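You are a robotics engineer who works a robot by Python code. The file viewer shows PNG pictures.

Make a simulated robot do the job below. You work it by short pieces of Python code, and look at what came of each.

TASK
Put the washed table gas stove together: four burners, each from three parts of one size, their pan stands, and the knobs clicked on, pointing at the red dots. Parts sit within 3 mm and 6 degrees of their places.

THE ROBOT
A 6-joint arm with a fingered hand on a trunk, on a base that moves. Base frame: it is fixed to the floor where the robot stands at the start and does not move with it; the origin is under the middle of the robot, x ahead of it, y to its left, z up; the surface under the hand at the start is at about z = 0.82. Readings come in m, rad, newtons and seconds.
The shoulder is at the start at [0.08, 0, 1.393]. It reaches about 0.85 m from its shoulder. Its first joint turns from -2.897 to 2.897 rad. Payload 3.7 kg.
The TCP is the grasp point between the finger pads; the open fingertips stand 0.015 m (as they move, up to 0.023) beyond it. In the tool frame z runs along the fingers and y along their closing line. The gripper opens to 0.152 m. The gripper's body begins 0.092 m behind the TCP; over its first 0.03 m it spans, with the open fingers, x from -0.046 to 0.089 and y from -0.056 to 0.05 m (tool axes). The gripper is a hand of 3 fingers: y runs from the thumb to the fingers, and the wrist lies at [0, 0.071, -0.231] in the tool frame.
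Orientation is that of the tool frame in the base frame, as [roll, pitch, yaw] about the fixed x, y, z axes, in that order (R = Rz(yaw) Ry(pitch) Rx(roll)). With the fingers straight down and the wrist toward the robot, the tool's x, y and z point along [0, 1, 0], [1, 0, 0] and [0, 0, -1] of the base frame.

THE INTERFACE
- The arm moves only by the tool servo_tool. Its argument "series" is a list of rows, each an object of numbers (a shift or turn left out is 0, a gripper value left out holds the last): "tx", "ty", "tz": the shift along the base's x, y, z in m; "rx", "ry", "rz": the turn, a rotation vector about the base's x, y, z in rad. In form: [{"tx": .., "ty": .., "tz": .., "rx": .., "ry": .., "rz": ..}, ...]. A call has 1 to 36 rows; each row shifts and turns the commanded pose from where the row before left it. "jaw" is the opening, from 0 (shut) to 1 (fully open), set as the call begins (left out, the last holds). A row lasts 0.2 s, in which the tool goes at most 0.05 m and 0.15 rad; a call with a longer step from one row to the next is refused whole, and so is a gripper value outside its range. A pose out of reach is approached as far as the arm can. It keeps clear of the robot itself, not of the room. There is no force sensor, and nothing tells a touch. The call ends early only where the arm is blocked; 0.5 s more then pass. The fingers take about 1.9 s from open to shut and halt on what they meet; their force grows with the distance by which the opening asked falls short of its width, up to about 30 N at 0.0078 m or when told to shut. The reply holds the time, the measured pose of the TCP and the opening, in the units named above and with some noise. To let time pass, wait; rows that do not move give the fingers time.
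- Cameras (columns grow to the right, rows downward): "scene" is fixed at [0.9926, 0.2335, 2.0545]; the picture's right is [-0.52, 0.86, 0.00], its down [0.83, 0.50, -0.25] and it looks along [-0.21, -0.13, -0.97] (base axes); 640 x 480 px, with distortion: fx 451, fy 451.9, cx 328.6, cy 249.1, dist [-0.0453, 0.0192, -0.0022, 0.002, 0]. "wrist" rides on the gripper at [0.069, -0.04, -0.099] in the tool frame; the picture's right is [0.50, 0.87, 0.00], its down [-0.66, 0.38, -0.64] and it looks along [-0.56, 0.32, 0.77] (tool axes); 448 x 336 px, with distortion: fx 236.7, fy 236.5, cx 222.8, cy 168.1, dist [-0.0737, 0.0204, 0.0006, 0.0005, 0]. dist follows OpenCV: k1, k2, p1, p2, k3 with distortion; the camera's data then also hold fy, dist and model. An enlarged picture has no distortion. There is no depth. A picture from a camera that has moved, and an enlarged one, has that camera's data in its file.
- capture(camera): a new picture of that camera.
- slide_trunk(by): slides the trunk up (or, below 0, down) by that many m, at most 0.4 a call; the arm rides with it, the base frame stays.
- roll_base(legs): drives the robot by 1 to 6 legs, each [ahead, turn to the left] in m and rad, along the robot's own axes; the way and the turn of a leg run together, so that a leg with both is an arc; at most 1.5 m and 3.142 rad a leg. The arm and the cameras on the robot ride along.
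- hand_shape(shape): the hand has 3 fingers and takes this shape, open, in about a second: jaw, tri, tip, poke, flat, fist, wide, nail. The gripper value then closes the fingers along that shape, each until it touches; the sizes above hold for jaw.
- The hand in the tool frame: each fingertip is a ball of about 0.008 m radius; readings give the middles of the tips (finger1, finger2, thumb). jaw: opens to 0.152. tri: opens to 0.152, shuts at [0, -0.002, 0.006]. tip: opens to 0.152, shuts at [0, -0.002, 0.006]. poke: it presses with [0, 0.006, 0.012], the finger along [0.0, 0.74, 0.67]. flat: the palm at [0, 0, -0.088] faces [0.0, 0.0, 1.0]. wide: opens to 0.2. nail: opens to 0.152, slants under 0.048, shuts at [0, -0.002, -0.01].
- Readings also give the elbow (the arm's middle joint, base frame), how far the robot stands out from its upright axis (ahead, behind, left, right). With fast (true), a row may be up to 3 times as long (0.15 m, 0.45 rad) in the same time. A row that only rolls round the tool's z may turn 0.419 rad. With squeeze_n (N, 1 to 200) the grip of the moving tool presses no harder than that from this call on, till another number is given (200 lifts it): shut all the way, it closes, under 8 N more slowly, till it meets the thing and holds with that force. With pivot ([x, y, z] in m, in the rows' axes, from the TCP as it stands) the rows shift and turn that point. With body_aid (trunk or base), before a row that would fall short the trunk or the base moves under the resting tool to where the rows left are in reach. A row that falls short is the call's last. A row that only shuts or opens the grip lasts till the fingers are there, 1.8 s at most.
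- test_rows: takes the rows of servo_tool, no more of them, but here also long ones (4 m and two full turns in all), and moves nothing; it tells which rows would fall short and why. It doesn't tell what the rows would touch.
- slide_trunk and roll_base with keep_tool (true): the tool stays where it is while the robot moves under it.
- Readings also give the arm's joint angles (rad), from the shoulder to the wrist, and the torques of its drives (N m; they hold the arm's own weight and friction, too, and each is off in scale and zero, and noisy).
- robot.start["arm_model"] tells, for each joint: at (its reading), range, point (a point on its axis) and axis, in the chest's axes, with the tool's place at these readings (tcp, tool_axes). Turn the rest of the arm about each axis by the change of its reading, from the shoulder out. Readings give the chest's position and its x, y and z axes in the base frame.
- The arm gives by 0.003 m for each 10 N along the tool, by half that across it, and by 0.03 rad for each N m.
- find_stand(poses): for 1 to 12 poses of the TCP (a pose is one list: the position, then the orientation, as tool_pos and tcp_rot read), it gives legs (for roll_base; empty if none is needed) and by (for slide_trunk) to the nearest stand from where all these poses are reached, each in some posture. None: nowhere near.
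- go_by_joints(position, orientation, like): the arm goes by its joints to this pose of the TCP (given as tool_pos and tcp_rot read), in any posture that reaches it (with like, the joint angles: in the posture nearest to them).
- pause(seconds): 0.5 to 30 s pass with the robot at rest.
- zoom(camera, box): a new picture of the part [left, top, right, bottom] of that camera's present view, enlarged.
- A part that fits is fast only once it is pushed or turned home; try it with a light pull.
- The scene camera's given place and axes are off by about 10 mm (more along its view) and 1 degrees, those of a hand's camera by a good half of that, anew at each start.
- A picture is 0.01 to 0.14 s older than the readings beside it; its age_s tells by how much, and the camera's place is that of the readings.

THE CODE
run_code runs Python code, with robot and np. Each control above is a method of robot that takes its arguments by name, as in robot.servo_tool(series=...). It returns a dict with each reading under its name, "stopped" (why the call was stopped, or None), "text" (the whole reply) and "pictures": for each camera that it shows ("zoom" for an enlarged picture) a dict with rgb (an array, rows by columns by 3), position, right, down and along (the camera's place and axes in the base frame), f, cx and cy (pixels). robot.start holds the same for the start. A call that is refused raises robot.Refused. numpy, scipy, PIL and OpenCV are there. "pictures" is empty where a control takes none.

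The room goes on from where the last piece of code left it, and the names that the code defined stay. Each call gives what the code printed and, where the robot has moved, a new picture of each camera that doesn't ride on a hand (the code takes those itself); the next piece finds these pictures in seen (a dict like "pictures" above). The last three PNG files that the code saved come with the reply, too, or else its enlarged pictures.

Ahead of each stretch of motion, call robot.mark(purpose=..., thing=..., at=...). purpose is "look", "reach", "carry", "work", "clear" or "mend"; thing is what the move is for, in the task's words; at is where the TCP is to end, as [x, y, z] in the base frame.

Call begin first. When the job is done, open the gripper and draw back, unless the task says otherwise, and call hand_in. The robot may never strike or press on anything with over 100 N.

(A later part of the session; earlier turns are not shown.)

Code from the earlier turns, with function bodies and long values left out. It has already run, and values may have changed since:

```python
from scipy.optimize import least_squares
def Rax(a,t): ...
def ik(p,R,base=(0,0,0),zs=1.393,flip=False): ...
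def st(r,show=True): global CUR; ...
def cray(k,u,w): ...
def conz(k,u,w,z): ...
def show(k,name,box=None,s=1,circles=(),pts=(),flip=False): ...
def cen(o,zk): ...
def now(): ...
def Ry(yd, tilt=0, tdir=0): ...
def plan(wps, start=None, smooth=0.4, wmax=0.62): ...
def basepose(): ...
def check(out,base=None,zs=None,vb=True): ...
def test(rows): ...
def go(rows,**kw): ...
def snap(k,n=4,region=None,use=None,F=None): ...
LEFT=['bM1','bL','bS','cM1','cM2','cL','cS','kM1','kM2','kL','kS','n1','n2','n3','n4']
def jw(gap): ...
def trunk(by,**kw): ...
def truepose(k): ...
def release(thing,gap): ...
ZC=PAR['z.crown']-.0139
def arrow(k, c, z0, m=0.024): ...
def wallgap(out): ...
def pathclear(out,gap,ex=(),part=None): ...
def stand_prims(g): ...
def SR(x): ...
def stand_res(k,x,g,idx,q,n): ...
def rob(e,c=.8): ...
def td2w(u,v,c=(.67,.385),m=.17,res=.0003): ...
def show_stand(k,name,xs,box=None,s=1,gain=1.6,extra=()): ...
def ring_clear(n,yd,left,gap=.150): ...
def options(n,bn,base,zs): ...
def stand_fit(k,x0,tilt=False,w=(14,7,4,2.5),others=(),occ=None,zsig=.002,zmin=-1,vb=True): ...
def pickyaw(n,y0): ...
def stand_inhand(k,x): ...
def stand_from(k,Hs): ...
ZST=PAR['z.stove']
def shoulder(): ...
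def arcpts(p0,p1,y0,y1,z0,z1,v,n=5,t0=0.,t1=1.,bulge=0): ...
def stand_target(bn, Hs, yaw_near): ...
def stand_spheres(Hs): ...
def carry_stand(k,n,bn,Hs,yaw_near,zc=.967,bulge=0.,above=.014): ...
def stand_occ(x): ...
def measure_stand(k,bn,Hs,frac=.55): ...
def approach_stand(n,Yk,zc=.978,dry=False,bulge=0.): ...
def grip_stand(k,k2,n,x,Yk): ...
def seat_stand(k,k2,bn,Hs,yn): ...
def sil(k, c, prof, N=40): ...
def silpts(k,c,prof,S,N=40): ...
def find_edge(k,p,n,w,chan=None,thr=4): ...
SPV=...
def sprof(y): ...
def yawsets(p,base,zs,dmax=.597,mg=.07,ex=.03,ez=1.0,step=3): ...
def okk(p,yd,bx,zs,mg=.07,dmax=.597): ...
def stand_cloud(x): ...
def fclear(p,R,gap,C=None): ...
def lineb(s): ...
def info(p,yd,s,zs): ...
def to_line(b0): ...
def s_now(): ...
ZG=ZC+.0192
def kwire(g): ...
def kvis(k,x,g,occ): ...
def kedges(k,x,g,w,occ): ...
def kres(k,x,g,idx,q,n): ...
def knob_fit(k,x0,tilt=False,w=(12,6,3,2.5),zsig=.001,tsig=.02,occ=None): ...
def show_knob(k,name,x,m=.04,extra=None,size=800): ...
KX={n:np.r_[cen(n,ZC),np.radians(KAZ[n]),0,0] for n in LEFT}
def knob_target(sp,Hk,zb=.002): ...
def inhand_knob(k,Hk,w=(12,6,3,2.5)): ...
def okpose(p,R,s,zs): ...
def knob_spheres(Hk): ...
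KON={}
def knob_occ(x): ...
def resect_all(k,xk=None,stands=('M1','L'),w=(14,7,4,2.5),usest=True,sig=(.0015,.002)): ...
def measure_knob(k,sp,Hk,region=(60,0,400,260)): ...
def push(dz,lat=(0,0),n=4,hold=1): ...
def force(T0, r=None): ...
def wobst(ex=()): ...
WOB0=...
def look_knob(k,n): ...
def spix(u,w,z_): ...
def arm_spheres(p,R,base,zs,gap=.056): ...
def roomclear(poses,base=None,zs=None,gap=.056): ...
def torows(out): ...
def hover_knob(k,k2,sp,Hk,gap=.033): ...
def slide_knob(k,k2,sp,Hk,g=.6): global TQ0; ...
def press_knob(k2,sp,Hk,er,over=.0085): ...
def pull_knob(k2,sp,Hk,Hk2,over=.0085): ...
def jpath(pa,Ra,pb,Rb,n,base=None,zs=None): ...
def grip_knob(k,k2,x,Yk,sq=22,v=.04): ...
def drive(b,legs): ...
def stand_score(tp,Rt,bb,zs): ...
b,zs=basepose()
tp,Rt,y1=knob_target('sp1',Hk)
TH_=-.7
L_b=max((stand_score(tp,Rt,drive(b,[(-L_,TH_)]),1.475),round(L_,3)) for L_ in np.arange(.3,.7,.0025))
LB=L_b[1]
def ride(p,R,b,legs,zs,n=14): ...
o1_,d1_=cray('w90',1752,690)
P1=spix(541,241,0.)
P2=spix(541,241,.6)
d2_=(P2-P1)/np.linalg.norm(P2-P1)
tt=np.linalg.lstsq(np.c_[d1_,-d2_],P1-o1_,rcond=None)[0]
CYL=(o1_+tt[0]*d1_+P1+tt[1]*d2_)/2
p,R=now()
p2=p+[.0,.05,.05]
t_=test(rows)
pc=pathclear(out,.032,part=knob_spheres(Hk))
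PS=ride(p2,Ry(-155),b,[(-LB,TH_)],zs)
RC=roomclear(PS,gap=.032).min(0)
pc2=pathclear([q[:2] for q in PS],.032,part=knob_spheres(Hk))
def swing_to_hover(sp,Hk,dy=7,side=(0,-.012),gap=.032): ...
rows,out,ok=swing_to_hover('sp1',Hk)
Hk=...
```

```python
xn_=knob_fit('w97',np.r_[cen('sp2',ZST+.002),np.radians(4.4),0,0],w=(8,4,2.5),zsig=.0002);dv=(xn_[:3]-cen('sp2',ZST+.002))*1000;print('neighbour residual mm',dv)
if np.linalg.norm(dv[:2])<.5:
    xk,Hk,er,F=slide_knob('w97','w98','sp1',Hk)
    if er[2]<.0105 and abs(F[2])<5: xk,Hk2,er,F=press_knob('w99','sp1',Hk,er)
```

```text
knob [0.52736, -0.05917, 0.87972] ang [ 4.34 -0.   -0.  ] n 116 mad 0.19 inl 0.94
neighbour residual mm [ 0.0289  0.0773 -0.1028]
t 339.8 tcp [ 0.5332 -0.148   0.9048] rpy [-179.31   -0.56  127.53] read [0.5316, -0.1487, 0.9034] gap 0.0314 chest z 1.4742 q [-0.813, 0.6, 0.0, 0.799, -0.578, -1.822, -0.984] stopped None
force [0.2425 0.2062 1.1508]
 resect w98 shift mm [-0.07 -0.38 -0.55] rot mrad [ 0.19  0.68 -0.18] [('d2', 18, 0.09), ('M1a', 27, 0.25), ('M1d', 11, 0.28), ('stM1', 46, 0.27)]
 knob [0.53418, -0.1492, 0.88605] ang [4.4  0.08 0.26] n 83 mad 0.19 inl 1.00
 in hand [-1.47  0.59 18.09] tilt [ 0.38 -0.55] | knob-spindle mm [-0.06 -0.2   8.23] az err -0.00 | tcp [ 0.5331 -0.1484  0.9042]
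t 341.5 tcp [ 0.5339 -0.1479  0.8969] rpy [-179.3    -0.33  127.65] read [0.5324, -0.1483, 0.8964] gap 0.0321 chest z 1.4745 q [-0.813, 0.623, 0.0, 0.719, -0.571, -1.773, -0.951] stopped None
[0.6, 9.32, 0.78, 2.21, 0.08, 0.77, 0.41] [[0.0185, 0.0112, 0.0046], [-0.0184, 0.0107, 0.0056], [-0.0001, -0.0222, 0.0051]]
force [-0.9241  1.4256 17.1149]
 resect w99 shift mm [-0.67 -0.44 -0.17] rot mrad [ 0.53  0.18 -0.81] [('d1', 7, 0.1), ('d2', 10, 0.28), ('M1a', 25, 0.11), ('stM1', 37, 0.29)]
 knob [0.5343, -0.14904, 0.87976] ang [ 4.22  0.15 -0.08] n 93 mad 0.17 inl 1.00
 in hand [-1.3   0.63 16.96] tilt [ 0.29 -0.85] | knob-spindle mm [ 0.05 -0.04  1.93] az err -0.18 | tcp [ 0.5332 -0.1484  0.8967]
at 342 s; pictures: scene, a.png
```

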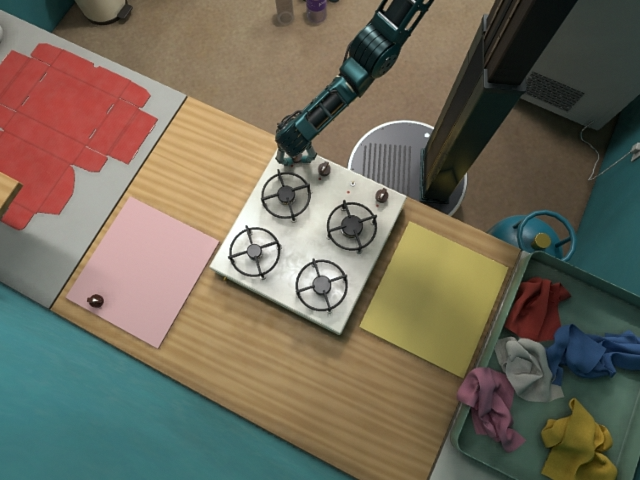

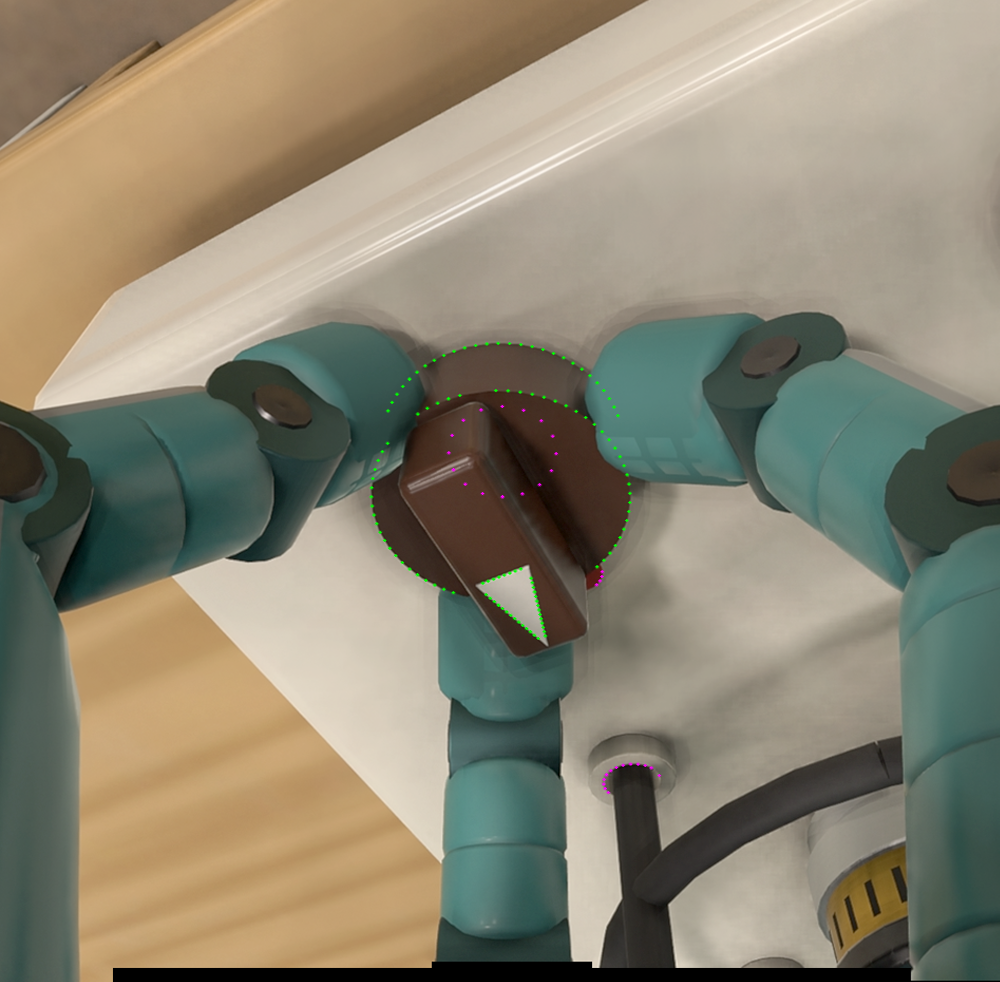

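```python
xk,er,F=pull_knob('w100','sp1',Hk,Hk2)
if er[2]<.0025 and F[2]<-2.5:
    KON['sp1']=xk.copy();release('knob',.05)
    b,zs=basepose();Yk=-116.5;ZS4=1.13;tp=np.r_[KX['n4'][:2],ZG];goal=lineb(-.007)
    s=least_squares(lambda y:np.array(drive(b,[(y[0],y[1]),(y[2],0)]))-goal,[.49,.7,.0]);print('arc+straight',s.x,s.fun)
    s1=least_squares(lambda y:(np.array(drive(b,[(y[0],y[1])]))-goal)*[1,1,.05],[.49,.7]);print('arc',s1.x,s1.fun);LEG=[(float(s1.x[0]),float(s1.x[1]))];bf=drive(b,LEG)
    for yd in (-115,-117,-120): print(yd,ik(tp,Ry(yd),bf,ZS4)[1::2],ik(tp+[0,0,.04],Ry(yd),bf,ZS4)[1::2])
```

```text
t 343.0 tcp [ 0.5334 -0.1482  0.8985] rpy [-179.35   -0.44  127.59] read [0.5319, -0.1475, 0.8967] gap 0.0317 chest z 1.4734 q [-0.815, 0.602, 0.0, 0.775, -0.574, -1.799, -0.969] stopped None
[0.59, 20.68, 0.93, 5.94, -1.19, -0.31, 0.13] [[0.0185, 0.0112, 0.0046], [-0.0206, 0.0114, 0.0043], [-0.0001, -0.0222, 0.0051]]
force [-0.2577  0.8464 -8.8585]
 resect w100 shift mm [-0.24 -0.05 -0.5 ] rot mrad [ 0.22  0.12 -0.03] [('d1', 10, 0.29), ('d2', 18, 0.13), ('M1a', 24, 0.15), ('stM1', 39, 0.26)]
 knob [0.53428, -0.14896, 0.87972] ang [ 4.31  0.17 -0.15] n 88 mad 0.16 inl 1.00
 in hand [-1.47  0.66 18.29] tilt [ 0.41 -0.87] | knob-spindle mm [0.04 0.04 1.89] az err -0.09 | tcp [ 0.5331 -0.1482  0.898 ]
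t 344.3 tcp [ 0.5329 -0.1484  0.901 ] rpy [-179.29   -0.31  127.63] read [0.5332, -0.1475, 0.8997] gap 0.0513 chest z 1.4729 q [-0.813, 0.602, 0.0, 0.784, -0.576, -1.806, -0.976] stopped None
arc+straight [0.4915 0.7013 0.0096] [-0.  0.  0.]
arc [0.5011 0.7142] [-0.0001 -0.0001  0.0006]
-115 (0.08986782582311381, 0.5885587957884797) (0.07619187236765068, 0.5862118337471975)
-117 (0.1295834078827509, 0.5891546301001417) (0.11358932770229435, 0.5868100511185042)
-120 (0.18933706374172754, 0.5902211441075765) (0.16989470488188285, 0.5878808185992492)
at 344 s; pictures: scene, a.png
```

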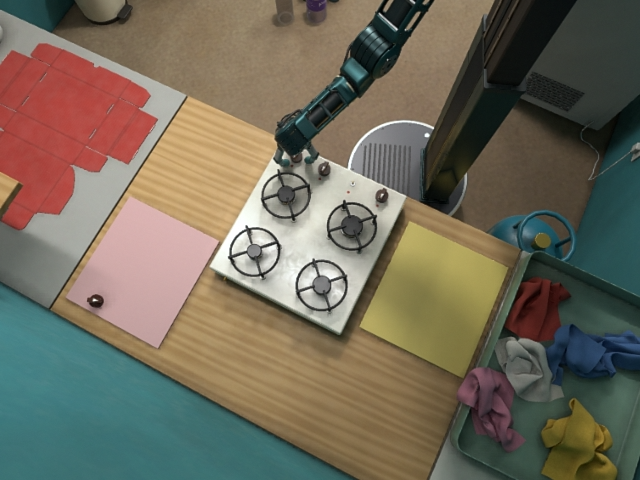

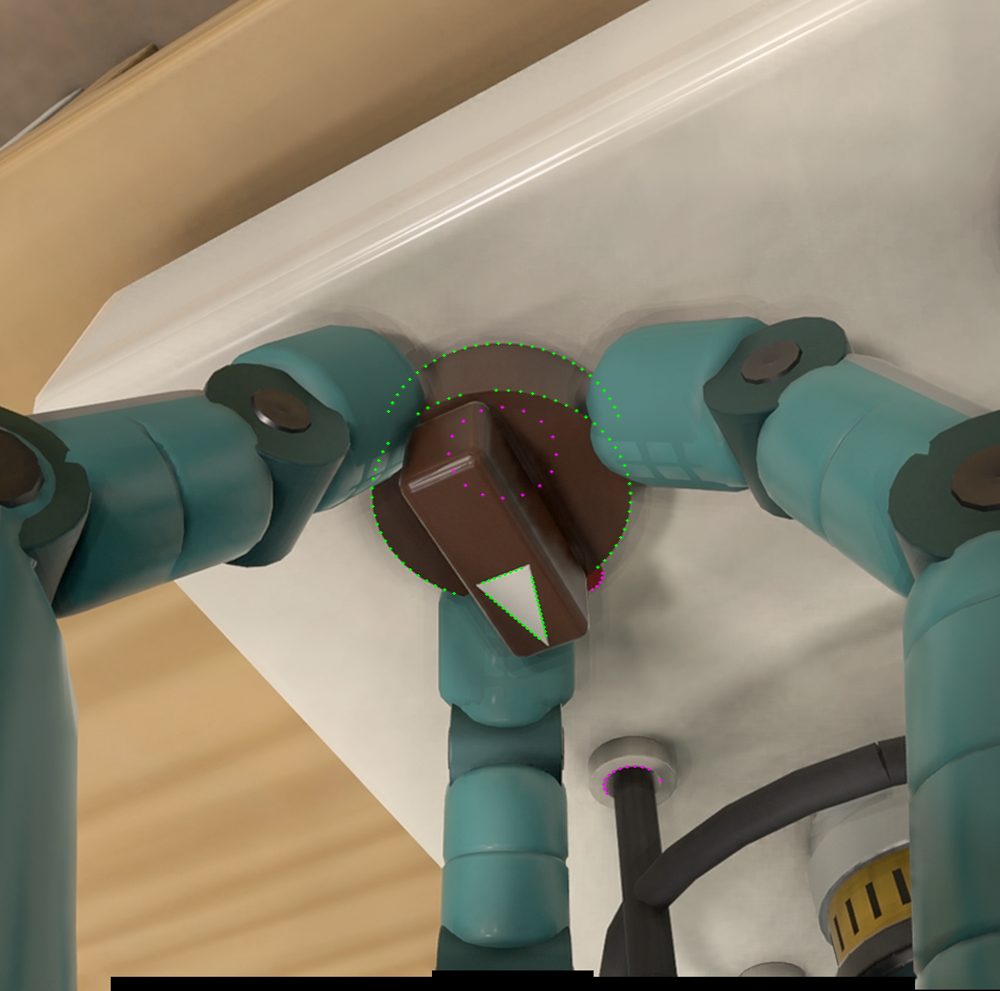

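```python
goal=lineb(-.004);s1=least_squares(lambda y:(np.array(drive(b,[(y[0],y[1])]))-goal)*[1,1,.05],[.49,.7]);LEG=[(float(s1.x[0]),float(s1.x[1]))];bf=drive(b,LEG);Yk=-116.5
pend=tp+[-.03,.012,.048];Rend=Ry(-118.5)
Rd=Rax([0,0,1],b[2]-bf[2]);low=np.r_[b[:2],0]+Rd@(pend-np.r_[bf[:2],0]);Rlow=Rd@Rend;pc_=low+[0,0,zs-ZS4];print(low,pc_)
p,R=now();p1=p+[-.003,-.012,.055];R1=Rax([0,0,1],np.radians(12))@R
wps=[(p+[0,0,.036],Rax([0,0,1],np.radians(4))@R,.1),(p1,R1,.14)]+[(a_,b_,.24) for a_,b_ in jpath(p1,R1,pc_,Rlow,5)[:-1]]+[(pc_,Rlow,.2)]
rows,out=plan(wps,smooth=.4,wmax=.68);check(out);t_=test(rows);fc=[round(1000*fclear(a_,b_,.056)) for a_,b_ in out];pc=pathclear(out[2:],.056,ex=('stM1',));print(fc,pc,roomclear(out).min(0))
PS=[(pc_+(low-pc_)*t,Rlow,b,zs+(ZS4-zs)*t) for t in np.linspace(0,1,5)]+ride(low,Rlow,b,LEG,ZS4);RC=roomclear(PS);pc2=pathclear([q[:2] for q in PS],.056);print(RC.min(0),pc2,[round(ik(*q)[2][2],3) for q in PS[-1:]])
def linkclear(PS):
    best=9;KP=np.array([np.r_[cen(n,ZST+.015)] for n in SPV])
    for q in PS:
        X=arm_spheres(*q)[:16];best=min(best,(np.linalg.norm(X[:,None,:3]-KP[None],axis=-1)-X[:,3:4]-.024).min())
    return best
print('links to knobs',linkclear(PS))
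if 'every row' in t_['text'] and min(fc)>=6 and pc[0]>.004 and RC.min()>.025 and pc2[0]>.015 and linkclear(PS)>.02:
    robot.mark(purpose='reach',thing='knob',at=[float(a_) for a_ in tp]);r=go(rows,jaw=jw(.054))
    if not r['stopped']: r=trunk(ZS4-basepose()[1])
    if not r['stopped']: r=st(robot.roll_base(legs=[list(LEG[0])]));print(basepose(),now()[0],bf,pend)
    if not r['stopped']:
        snap('w101',6,region=(100,20,350,220),use=set());x=knob_fit('w101',np.r_[arrow('w101',KX['n4'][:3],ZC)[0],KX['n4'][2:]]);print((x[:3]-KX['n4'][:3])*1000);show_knob('w101','a.png',x,.07)
```

```text
[ 0.5096 -0.4694  0.8931] [ 0.5096 -0.4694  1.236 ]
rows 15 unreach [] min margin 0.09 dmax 0.585 elbow zmin 1.197 elbow ahead min 0.221 max dq 0.18 q end [-0.2106  1.1057  0.      1.0502 -0.1946 -1.4824 -2.8878]
TEST every row is in reach
fingertips at the last pose, as now bent (base frame): [[0.475, -0.463, 1.229], [0.53, -0.442, 1.229], [0.52, -0.499, 1.229]]
[11, 12, 14, 22, 34, 50, 79, 118, 161, 205, 250, 293, 333, 370, 397, 407] (0.0077, 'ksp1') [0.4307 0.5844 0.0968 0.1818]
[0.0422 0.0437 0.1119 0.1184] (0.0214, 'n4') [1.008]
links to knobs 0.10325999166266445
t 347.7 tcp [ 0.5112 -0.4698  1.2362] rpy [-179.88   -0.06 -159.04] read [0.5096, -0.469, 1.2352] gap 0.0553 chest z 1.4728 q [-0.209, 1.096, 0.0, 1.063, -0.194, -1.484, -2.894] stopped None
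t 352.5 trunk -> tcp [ 0.5101 -0.4691  0.8932] rpy [-179.99   -0.02 -159.13] chest z 1.1338 stopped None
t 356.0 pos [1.1398, -0.4102, 0.8923] rot [-179.91   -0.06 -118.83] gap 0.0553 base [0.4632, -0.2312, -0.412] chest z 1.1328 q [-0.209, 1.091, 0.0, 1.063, -0.195, -1.478, -2.89] stopped None
((0.4587, -0.2331, -0.4113912548950987), 1.1328) [ 1.1407 -0.4108  0.8918] (0.457602088557003, -0.22865941616825924, -0.40338701386069464) [ 1.1411 -0.4008  0.8931]
 knob [1.16922, -0.41228, 0.82477] ang [117.71   0.    -0.  ] n 83 mad 0.22 inl 1.00
[-1.9151  0.5174 -1.0928]
at 356 s; pictures: scene, a.png
```

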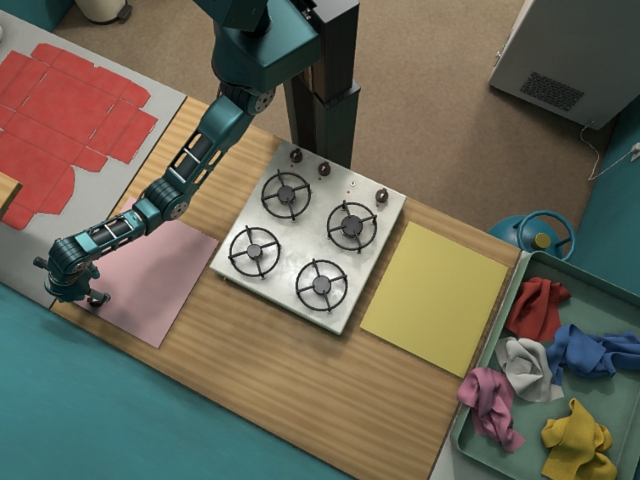

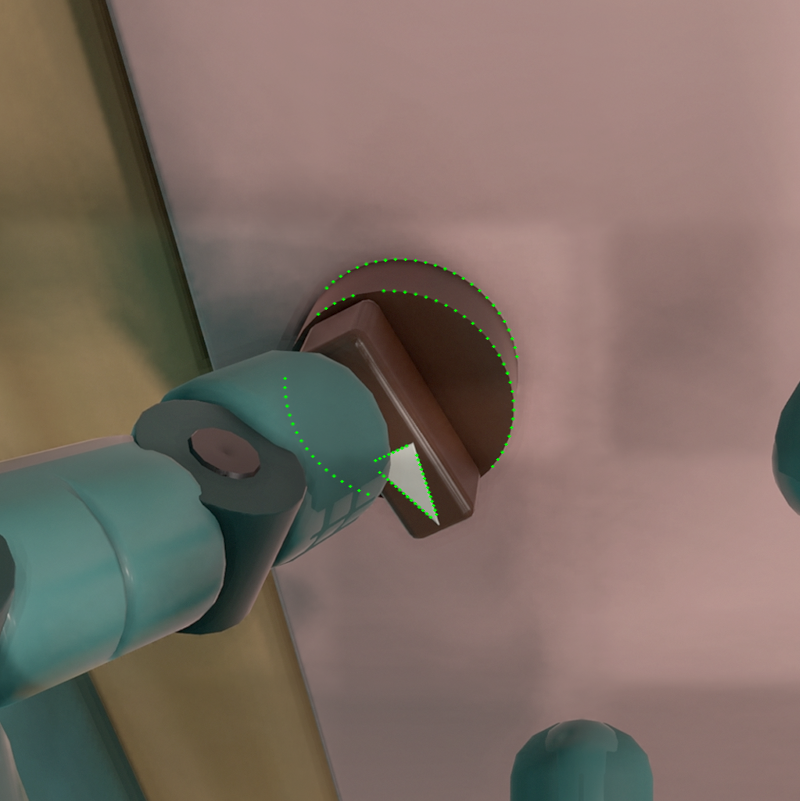

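```python
b,zs=basepose();Yk=-116;pg=x[:3]+[0,0,.0200];p,R=truepose('w101')
wps=[(np.r_[pg[:2]+.12*(p-pg)[:2],pg[2]+.04],Ry(Yk-1),.07),(pg+[0,0,.028],Ry(Yk-.5),.06),(pg+[0,0,.008],Ry(Yk),.05),(pg,None,.03)]
rows,out=plan(wps,start=(p,R),smooth=.3);check(out);t_=test(rows);pc=pathclear(out,.055);RC=roomclear(out,gap=.055).min(0);print(pc,RC,wallgap(out))
if 'every row' in t_['text'] and pc[0]>.003 and RC.min()>.01:
    r=go(rows);print(r['joint torques'])
    if not r['stopped']:
        r=go([{},{},{}],jaw=0,squeeze_n=22);print(r['fingertips'],r['joint torques'])
        x,Hk=inhand_knob('w102',(np.array([0,0,.0186]),Ry(Yk).T@SR(x)),w=(20,10,5,2.5))
        tp,Rt,y1=knob_target('sp3',Hk);print(tp,y1,'finger clear',fclear(tp,Rt,.03),fclear(tp,Rt,.05))
```

```text
rows 8 unreach [] min margin 0.11 dmax 0.588 elbow zmin 1.008 elbow ahead min 0.393 max dq 0.11 q end [-0.2117  1.1518  0.      0.74   -0.1731 -1.2144 -2.8843]
TEST every row is in reach
fingertips at the last pose, as now bent (base frame): [[1.139, -0.431, 0.839], [1.166, -0.376, 0.839], [1.201, -0.427, 0.839]]
(0.0063, 'n4') [0.0618 0.0152 0.1357 0.1183] 0.01638389216477809
t 358.0 tcp [ 1.1703 -0.4127  0.8462] rpy [ 179.67    0.05 -116.28] read [1.1701, -0.4117, 0.8439] gap 0.0553 chest z 1.1328 q [-0.211, 1.152, 0.0, 0.738, -0.175, -1.216, -2.882] stopped None
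[0.26, 22.62, 0.83, 6.12, -0.19, 0.51, 0.06]
t 360.0 tcp [ 1.1703 -0.4127  0.8462] rpy [ 179.67    0.05 -116.28] read [1.1701, -0.4117, 0.844] gap 0.0296 chest z 1.1328 q [-0.211, 1.152, 0.0, 0.738, -0.175, -1.218, -2.882] stopped None
[[0.0215, 0.0117, 0.0047], [-0.0198, 0.0109, 0.0059], [0.0004, -0.0186, 0.0045]] [0.33, 23.0, 0.66, 6.12, -0.19, 0.52, 0.04]
 knob [1.16658, -0.41265, 0.82774] ang [103.95  -1.99   3.22] n 54 mad 0.68 inl 0.81
 in hand [ 1.6   3.26 18.48] tilt [-3.26 -1.68] az 139.74
[0.5193 0.028  0.8984] 144.232233472965 finger clear 0.012240847927596252 0.010800436470576498
at 360 s; pictures: scene, a.png
```

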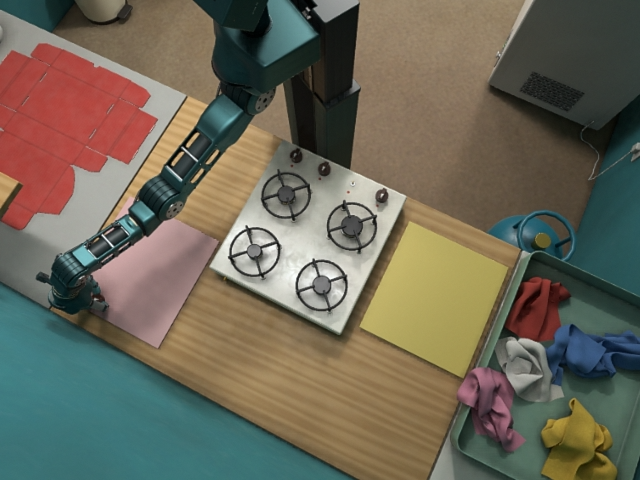

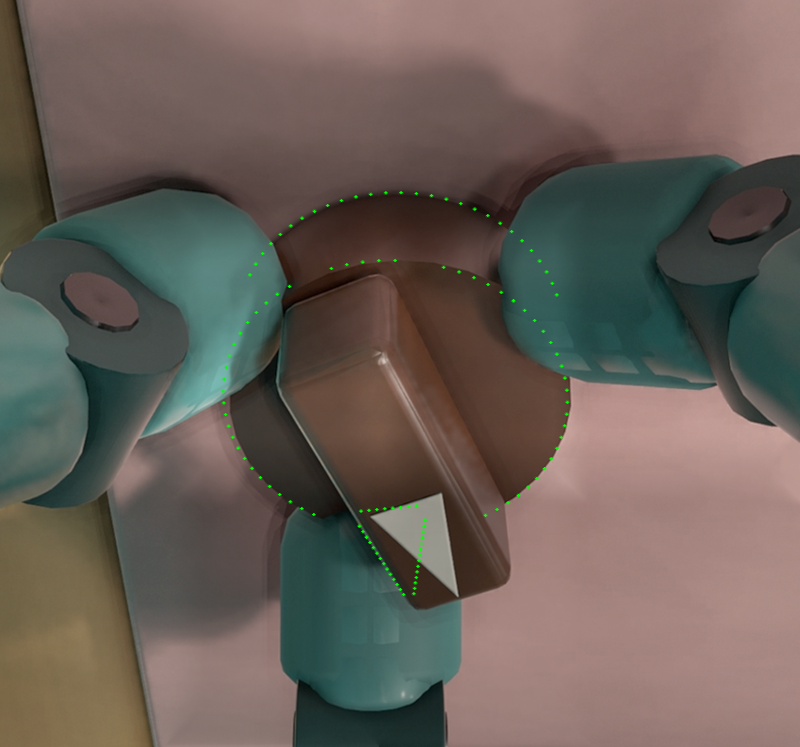

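```python
xy,az,npx=arrow('w102',x[:3],ZC+.001);print(xy,az,npx)
x=knob_fit('w102',np.r_[xy,ZC+.001,np.radians(az),0,0],tilt=True,w=(10,5,2.5),zsig=.002,tsig=.05);Hk=stand_inhand('w102',x);show_knob('w102','a.png',x,.045);print(Hk[0],np.degrees(Hk[1][:2,2]))
tp,Rt,y1=knob_target('sp3',Hk);print(tp,y1,'finger clear',fclear(tp,Rt,.03),fclear(tp,Rt,.05))
b,zs=basepose();res=[]
for th1 in np.arange(-1.3,-.3,.05):
  for L1 in np.arange(.15,.75,.02):
    for L2,th2 in [(0,0)]+[(l_,t_) for l_ in np.arange(.1,.55,.02) for t_ in (0,.25,.5)]:
        if not .5<L1+L2<.7: continue
        legs=[(-L1,th1)]+([(-L2,th2)] if L2 else []);bb=drive(b,legs);dc=np.hypot(bb[0]-CYL[0],bb[1]-CYL[1])
        sh=np.array(bb[:2])+.08*np.array([np.cos(bb[2]),np.sin(bb[2])])
        if dc<.50 or not .41<np.linalg.norm(sh-tp[:2])<.47: continue
        sc_=stand_score(tp,Rt,bb,1.475);res.append((round(sc_[0],3),round(dc,3),np.round(legs,2).tolist(),np.round(bb,3).tolist()))
for kind in ('single','straight2','S'):
    L_=[q for q in res if (kind=='single' and len(q[2])==1) or (kind=='straight2' and len(q[2])==2 and q[2][1][1]==0) or (kind=='S' and len(q[2])==2 and q[2][1][1]>0)]
    print(kind);[print('  ',q) for q in sorted(L_,reverse=True)[:4]]
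```

```text
[ 1.1667 -0.4116] 118.24718635761721 5093
 knob [1.16662, -0.4117, 0.82664] ang [117.81  -0.91   0.02] n 81 mad 0.21 inl 0.88
[0.0007 0.0036 0.0196] [-0.8798  0.7103]
[0.5177 0.0276 0.8994] 130.31437389897545 finger clear 0.026609513942384453 0.025776867612716036
single
   (0.055, 0.5, [[-0.59, -0.8]], [0.063, 0.183, -1.211])
   (0.041, 0.545, [[-0.57, -0.65]], [0.044, 0.143, -1.061])
   (0.041, 0.513, [[-0.59, -0.75]], [0.052, 0.175, -1.161])
   (0.028, 0.533, [[-0.57, -0.7]], [0.055, 0.152, -1.111])
straight2
   (0.07, 0.523, [[-0.15, -0.4], [-0.44, 0.0]], [0.034, 0.171, -0.811])
   (0.066, 0.525, [[-0.27, -0.45], [-0.32, 0.0]], [0.035, 0.169, -0.861])
   (0.066, 0.523, [[-0.35, -0.5], [-0.24, 0.0]], [0.039, 0.169, -0.911])
   (0.064, 0.519, [[-0.47, -0.6], [-0.12, 0.0]], [0.045, 0.171, -1.011])
S
   (0.091, 0.515, [[-0.37, -0.65], [-0.24, 0.5]], [0.026, 0.183, -0.561])
   (0.091, 0.514, [[-0.35, -0.65], [-0.26, 0.5]], [0.027, 0.184, -0.561])
   (0.091, 0.5, [[-0.33, -0.6], [-0.28, 0.25]], [0.036, 0.195, -0.761])
   (0.09, 0.512, [[-0.33, -0.65], [-0.28, 0.5]], [0.028, 0.186, -0.561])
at 360 s; pictures: a.png
```

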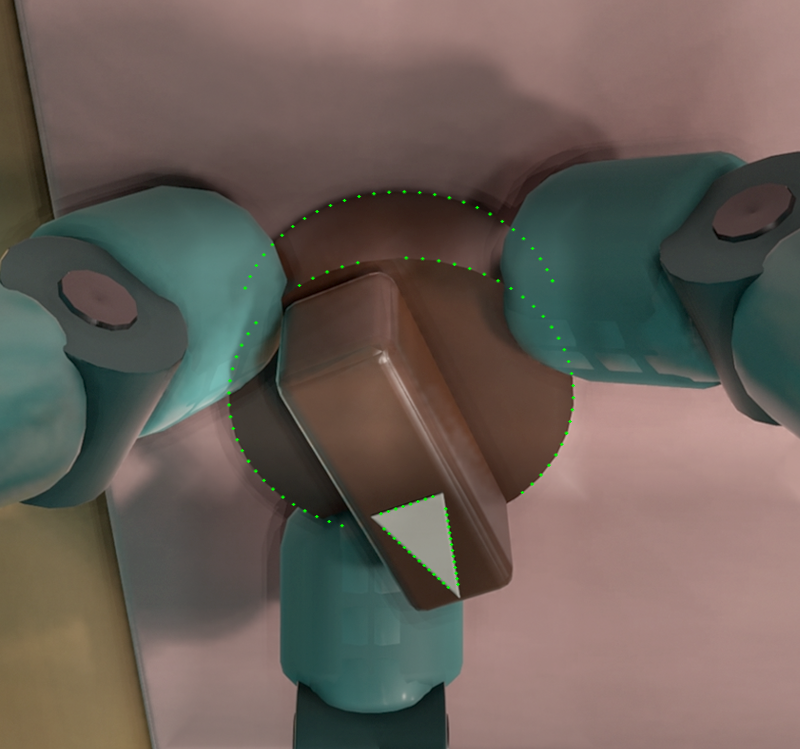

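```python
LEFT.remove('n4');WOB0_=WOB0
p,R=now();p2=p+[-.03,.035,.048];R2=Ry(-121);res=[]
for th1 in np.arange(-.9,-.4,.05):
  for L1 in np.arange(.3,.55,.02):
    for L2 in np.arange(.06,.34,.01):
      for th2 in (0,.1,.2,.3):
        if not .56<L1+L2<.64: continue
        legs=[(-L1,th1),(-L2,th2)];bb=drive(b,legs);dc=np.hypot(bb[0]-CYL[0],bb[1]-CYL[1])
        if dc<.505: continue
        pe=ride(p2,R2,b,legs,zs,2)[-1][0]
        if pe[1]>-.285: continue
        res.append((round(stand_score(tp,Rt,bb,1.475)[0],3),round(dc,3),legs,np.round(bb,3).tolist(),pe.round(3)))
res.sort(key=lambda q:-q[0])
for q in res[:6]:
    PS=ride(p2,R2,b,q[2],zs,10);print(q[0],q[1],np.round(q[2],2).tolist(),q[3],q[4],roomclear(PS,gap=.03).min(0).round(3),pathclear([s_[:2] for s_ in PS],.03,part=knob_spheres(Hk)),round(linkclear(PS),3))
print('cabinet',spix(492,85,0),spix(592,130,0))
```

```text
0.074 0.506 [[-0.54, -0.7], [-0.06, 0.1]] [0.047, 0.184, -1.011] [ 0.527 -0.32   0.894] [0.059 0.046 0.095 0.114] (0.0652, 'stove') 0.081
0.069 0.505 [[-0.48, -0.65], [-0.12, 0.1]] [0.046, 0.185, -0.961] [ 0.551 -0.294  0.894] [0.058 0.046 0.096 0.114] (0.042, 'stove') 0.085
0.069 0.507 [[-0.38, -0.55], [-0.22, 0.0]] [0.043, 0.185, -0.961] [ 0.548 -0.294  0.894] [0.053 0.046 0.101 0.114] (0.042, 'stove') 0.084
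0.067 0.505 [[-0.44, -0.6], [-0.16, 0.0]] [0.046, 0.185, -1.011] [ 0.526 -0.319  0.894] [0.059 0.046 0.098 0.114] (0.064, 'stove') 0.085
0.065 0.51 [[-0.5, -0.65], [-0.1, 0.1]] [0.042, 0.181, -0.961] [ 0.547 -0.298  0.894] [0.06  0.046 0.094 0.114] (0.0451, 'stove') 0.082
0.064 0.527 [[-0.48, -0.6], [-0.11, 0.1]] [0.038, 0.166, -0.911] [ 0.566 -0.288  0.894] [0.063 0.046 0.09  0.114] (0.0365, 'stove') 0.079
cabinet [-0.6896  0.2333  0.    ] [-0.7217  0.7928  0.    ]
at 360 s; pictures: none, as the robot has not moved
```

```python
LEG=[[-.44,-.6],[-.16,0.]]
rows,out=plan([(p+[0,0,.012],None,.05),(p+[-.006,.004,.035],Ry(-117.5),.1),(p2,R2,.12)],start=(p,R),smooth=.3);check(out);t_=test(rows);print(roomclear(out,gap=.03).min(0))
if 'every row' in t_['text']:
    robot.mark(purpose='carry',thing='knob',at=[float(a_) for a_ in tp]);r=go(rows);H_old=Hk
    x,Hk=inhand_knob('w103',Hk,w=(8,4,2.5))
    if not r['stopped'] and np.linalg.norm(Hk[0]-H_old[0])<.0008:
        r=st(robot.roll_base(legs=LEG));print(basepose(),now()[0])
        if not r['stopped']: trunk(1.478-basepose()[1]);tp,Rt,y1=knob_target('sp3',Hk);print(stand_score(tp,Rt,*basepose()))
```

```text
rows 6 unreach [] min margin 0.12 dmax 0.590 elbow zmin 1.004 elbow ahead min 0.386 max dq 0.12 q end [-0.2729  1.0834  0.      1.0956 -0.2549 -1.523  -2.8137]
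TEST every row is in reach
fingertips at the last pose, as now bent (base frame): [[1.117, -0.388, 0.888], [1.139, -0.354, 0.887], [1.155, -0.386, 0.888]]
[0.0741 0.0157 0.1166 0.114 ]
t 361.6 tcp [ 1.139  -0.3775  0.8951] rpy [-179.59   -0.03 -120.7 ] read [1.1387, -0.3762, 0.8934] gap 0.0296 chest z 1.1329 q [-0.274, 1.068, 0.0, 1.122, -0.257, -1.529, -2.822] stopped None
 knob [1.13558, -0.37622, 0.87537] ang [113.37  -1.27  -0.47] n 83 mad 0.09 inl 1.00
 in hand [ 0.61  3.71 19.68] tilt [-0.82  0.64] az 125.93
t 365.9 pos [0.5272, -0.3174, 0.8918] rot [-179.56   -0.11 -154.76] gap 0.0295 base [0.047, 0.1845, -1.003] chest z 1.1339 q [-0.274, 1.066, 0.0, 1.124, -0.257, -1.527, -2.822] stopped None
((0.0471, 0.1836, -1.0065366945442697), 1.1339) [ 0.5286 -0.3182  0.8932]
t 371.0 trunk -> tcp [ 0.5288 -0.3166  1.2366] rpy [-179.58   -0.1  -154.87] chest z 1.475 stopped None
(0.07293296702478247, 0.07322614800444271, 0.5957067032975217)
at 371 s; pictures: scene, a.png
```

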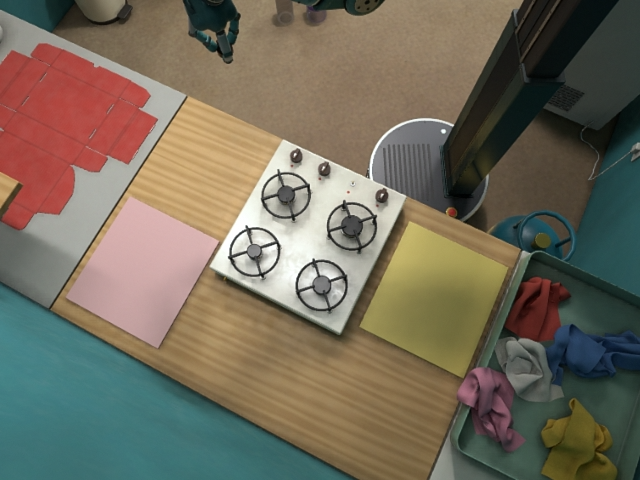

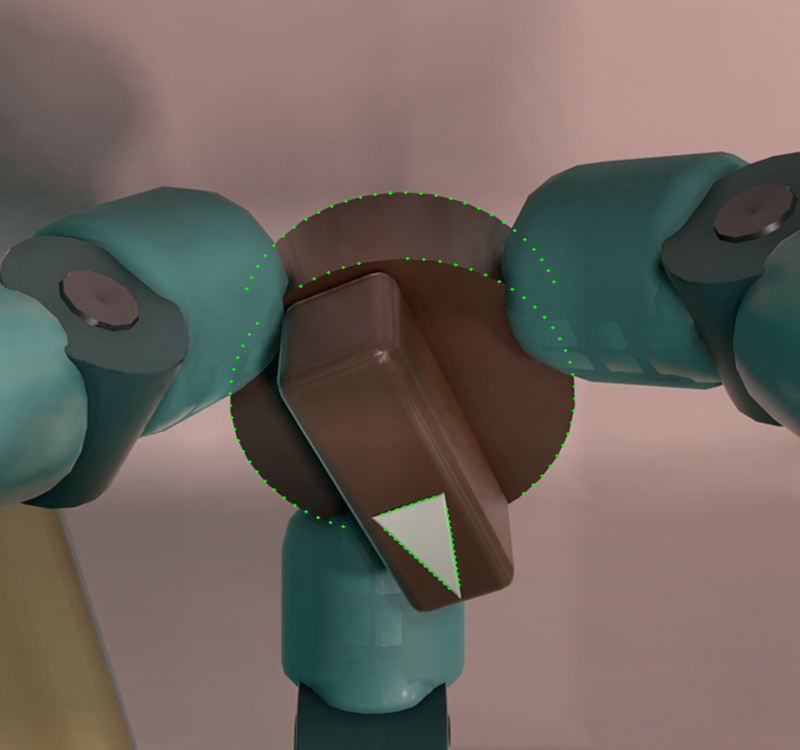

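```python
x,Hk=inhand_knob('w104',Hk,w=(8,4,2.5))
rows,out,ok=swing_to_hover('sp3',Hk,dy=12,side=(.002,-.008),gap=.03)
b,zs=basepose();mg=min(ik(a_,b_,b,zs)[1] for a_,b_ in out);print(mg,ok)
if ok and mg>.035:
    r=go(rows);xk,Hk,er=measure_knob('w105','sp3',Hk,region=(20,0,430,260));show('w105','b.png',s=.6)
    xn_=knob_fit('w105',np.r_[cen('sp4',ZST+.002),np.radians(4.4),0,0],w=(8,4,2.5),zsig=.0002);print('neighbour residual mm',(xn_[:3]-cen('sp4',ZST+.002))*1000)
```

```text
knob [0.52683, -0.31381, 1.21692] ang [79.17 -0.91  0.78] n 85 mad 0.18 inl 1.00
 in hand [ 0.58  3.56 19.66] tilt [-0.99  0.07] az 125.96
rows 16 unreach [] min margin 0.06 dmax 0.583 elbow zmin 1.200 elbow ahead min 0.203 max dq 0.18 q end [-0.9248  0.6219  0.      0.8099 -0.5143 -1.9109 -0.8343]
TEST every row is in reach
fingertips at the last pose, as now bent (base frame): [[0.512, 0.052, 0.912], [0.538, 0.02, 0.911], [0.502, 0.016, 0.912]]
[325, 314, 285, 248, 213, 182, 150, 126, 95, 77, 62, 47, 36, 31, 29, 29, 29] (0.0123, 'stove') [0.4758 0.5875 0.1131 0.1974] [0.16, 0.12, 0.08, 0.06, 0.06, 0.07, 0.09, 0.1]
0.0570601227812908 True
t 374.7 tcp [0.5173 0.0276 0.918 ] rpy [-179.95    0.75  130.3 ] read [0.5168, 0.0269, 0.9157] gap 0.0292 chest z 1.4751 q [-0.922, 0.623, 0.0, 0.806, -0.513, -1.911, -0.836] stopped None
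 resect w105 shift mm [ 0.17 -0.73 -0.58] rot mrad [ 0.48  0.14 -0.06] [('d2', 36, 0.15), ('d4', 19, 0.13), ('M1b', 29, 0.23), ('La', 30, 0.33), ('stM1', 46, 0.22), ('stL', 79, 0.3)]
 knob [0.52025, 0.02957, 0.89753] ang [ 4.07  0.53 -0.53] n 86 mad 0.15 inl 0.99
 in hand [ 0.45  3.81 19.82] tilt [-0.79 -0.79] | knob-spindle mm [-0.17 -0.92 19.7 ] az err -0.33 | tcp [0.5175 0.027  0.9174]
 knob [0.51349, 0.12033, 0.87984] ang [ 4.24  0.   -0.  ] n 115 mad 0.17 inl 0.98
neighbour residual mm [0.0381 0.1132 0.0119]
at 375 s; pictures: scene, a.png, b.png
```

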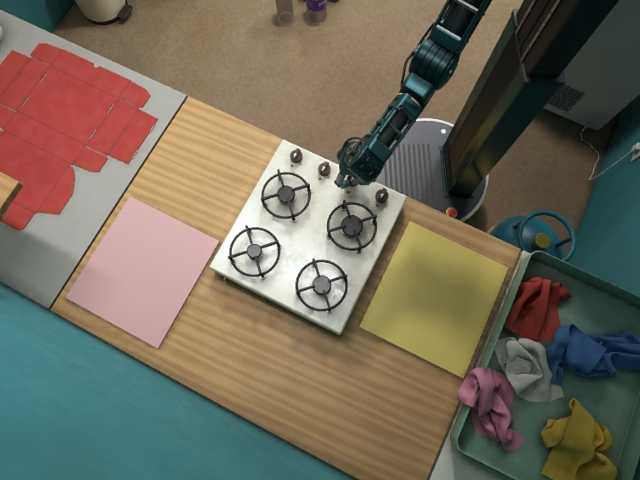

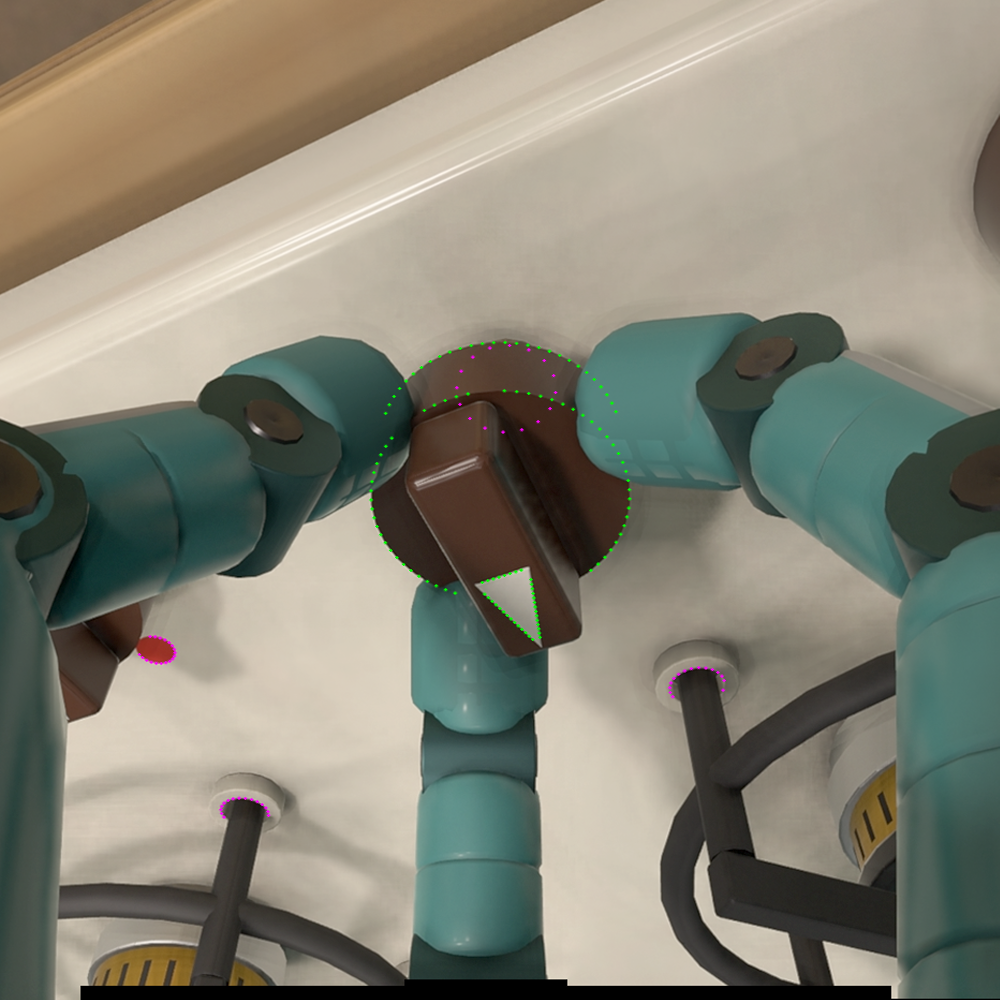

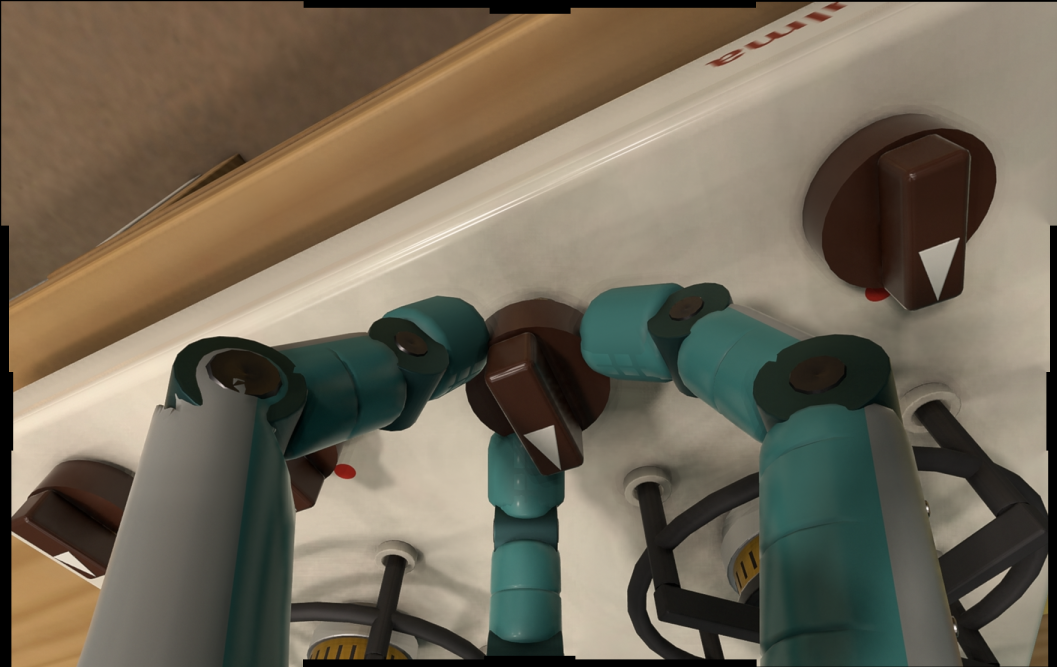

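```python
xk,Hk,er,F=slide_knob('w105','w106','sp3',Hk,g=.75)
if er[2]<.0105 and abs(F[2])<5: xk,Hk2,er,F=press_knob('w107','sp3',Hk,er)
```

```text
t 376.2 tcp [0.518  0.028  0.9053] rpy [-179.37    1.12  130.83] read [0.5155, 0.0293, 0.9057] gap 0.0298 chest z 1.4793 q [-0.932, 0.651, 0.0, 0.689, -0.511, -1.838, -0.791] stopped None
force [ 0.242   0.7607 -0.3432]
 resect w106 shift mm [-0.69  0.33  0.4 ] rot mrad [0.13 0.78 0.27] [('d2', 36, 0.18), ('M1b', 29, 0.25), ('La', 31, 0.41), ('stM1', 27, 0.19), ('stL', 52, 0.26)]
 knob [0.51994, 0.03077, 0.88587] ang [ 4.69 -0.2  -0.31] n 84 mad 0.15 inl 0.99
 in hand [ 0.46  3.82 19.76] tilt [-0.73 -0.76] | knob-spindle mm [-0.48  0.29  8.04] az err 0.29 | tcp [0.5173 0.0284 0.9057]
t 377.9 tcp [0.5191 0.0281 0.8979] rpy [-179.44    1.31  130.88] read [0.5159, 0.029, 0.8976] gap 0.031 chest z 1.4792 q [-0.93, 0.698, 0.0, 0.559, -0.503, -1.766, -0.749] stopped None
[0.2, 11.23, 0.85, 1.94, 0.42, 1.02, 0.43] [[0.0214, 0.0115, 0.0037], [-0.0187, 0.0114, 0.0046], [-0.0004, -0.0194, 0.0051]]
force [-1.2954  0.2465 13.7741]
 resect w107 shift mm [-1.19 -0.09  0.37] rot mrad [ 0.07  1.87 -0.18] [('d2', 35, 0.16), ('M1b', 30, 0.36), ('La', 30, 0.25), ('Ld', 7, 0.41), ('stM1', 15, 0.23), ('stL', 41, 0.21)]
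 knob [0.52033, 0.03049, 0.87985] ang [ 4.78  0.14 -0.25] n 87 mad 0.16 inl 0.98
 in hand [ 0.57  3.82 18.25] tilt [-1.18 -0.92] | knob-spindle mm [-0.1   0.    2.02] az err 0.38 | tcp [0.5177 0.028  0.8981]
at 378 s; pictures: scene, a.png
```

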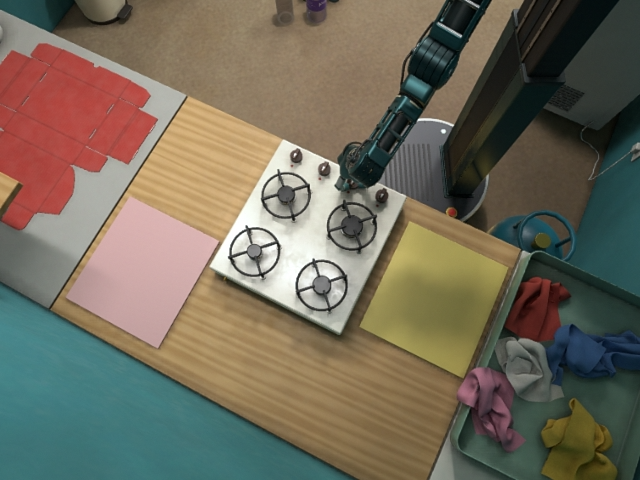

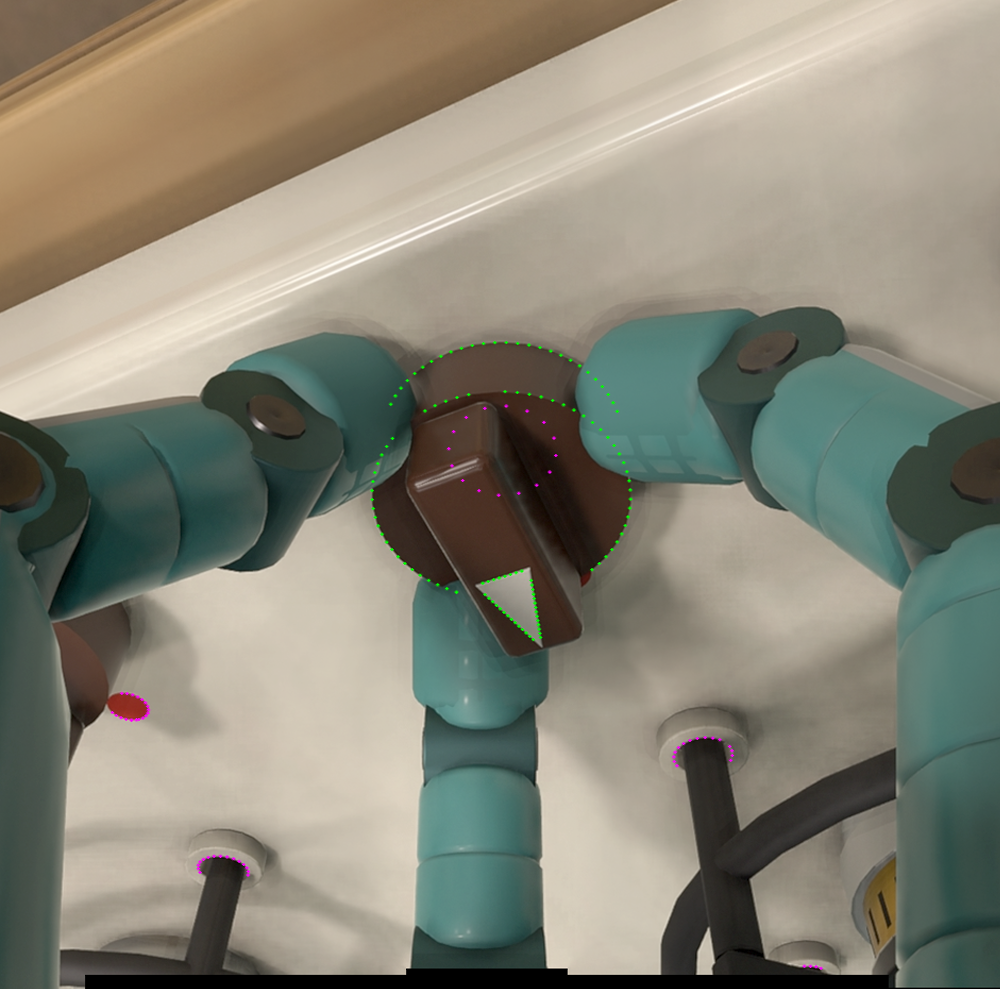

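```python
xk,er,F=pull_knob('w108','sp3',Hk,Hk2,over=.008)
if er[2]<.0025 and F[2]<-2.5: KON['sp3']=xk.copy();release('knob',.052)
```

```text
t 379.4 tcp [0.5184 0.0277 0.9   ] rpy [-179.27    1.03  130.88] read [0.5163, 0.0282, 0.8993] gap 0.0301 chest z 1.4787 q [-0.93, 0.667, 0.0, 0.637, -0.508, -1.806, -0.775] stopped None
[0.42, 20.75, 0.89, 6.0, -1.05, -0.5, 0.08] [[0.0212, 0.0115, 0.0048], [-0.0197, 0.0108, 0.0056], [-0.0004, -0.0194, 0.0051]]
force [  0.2493   0.5117 -10.1497]
 resect w108 shift mm [-0.73  0.31 -0.03] rot mrad [ 0.36  1.02 -0.01] [('d2', 35, 0.16), ('M1b', 30, 0.31), ('La', 27, 0.32), ('stM1', 16, 0.19), ('stL', 42, 0.23)]
 knob [0.52036, 0.03053, 0.8799] ang [ 4.78  0.09 -0.15] n 85 mad 0.15 inl 1.00
 in hand [ 0.44  3.98 19.89] tilt [-0.95 -0.93] | knob-spindle mm [-0.07  0.04  2.07] az err 0.38 | tcp [0.5176 0.028  0.8998]
t 380.7 tcp [0.5173 0.0285 0.9024] rpy [-179.42    1.15  130.94] read [0.5168, 0.0298, 0.9023] gap 0.0539 chest z 1.4786 q [-0.93, 0.663, 0.0, 0.651, -0.508, -1.815, -0.778] stopped None
at 381 s; pictures: scene, a.png
```

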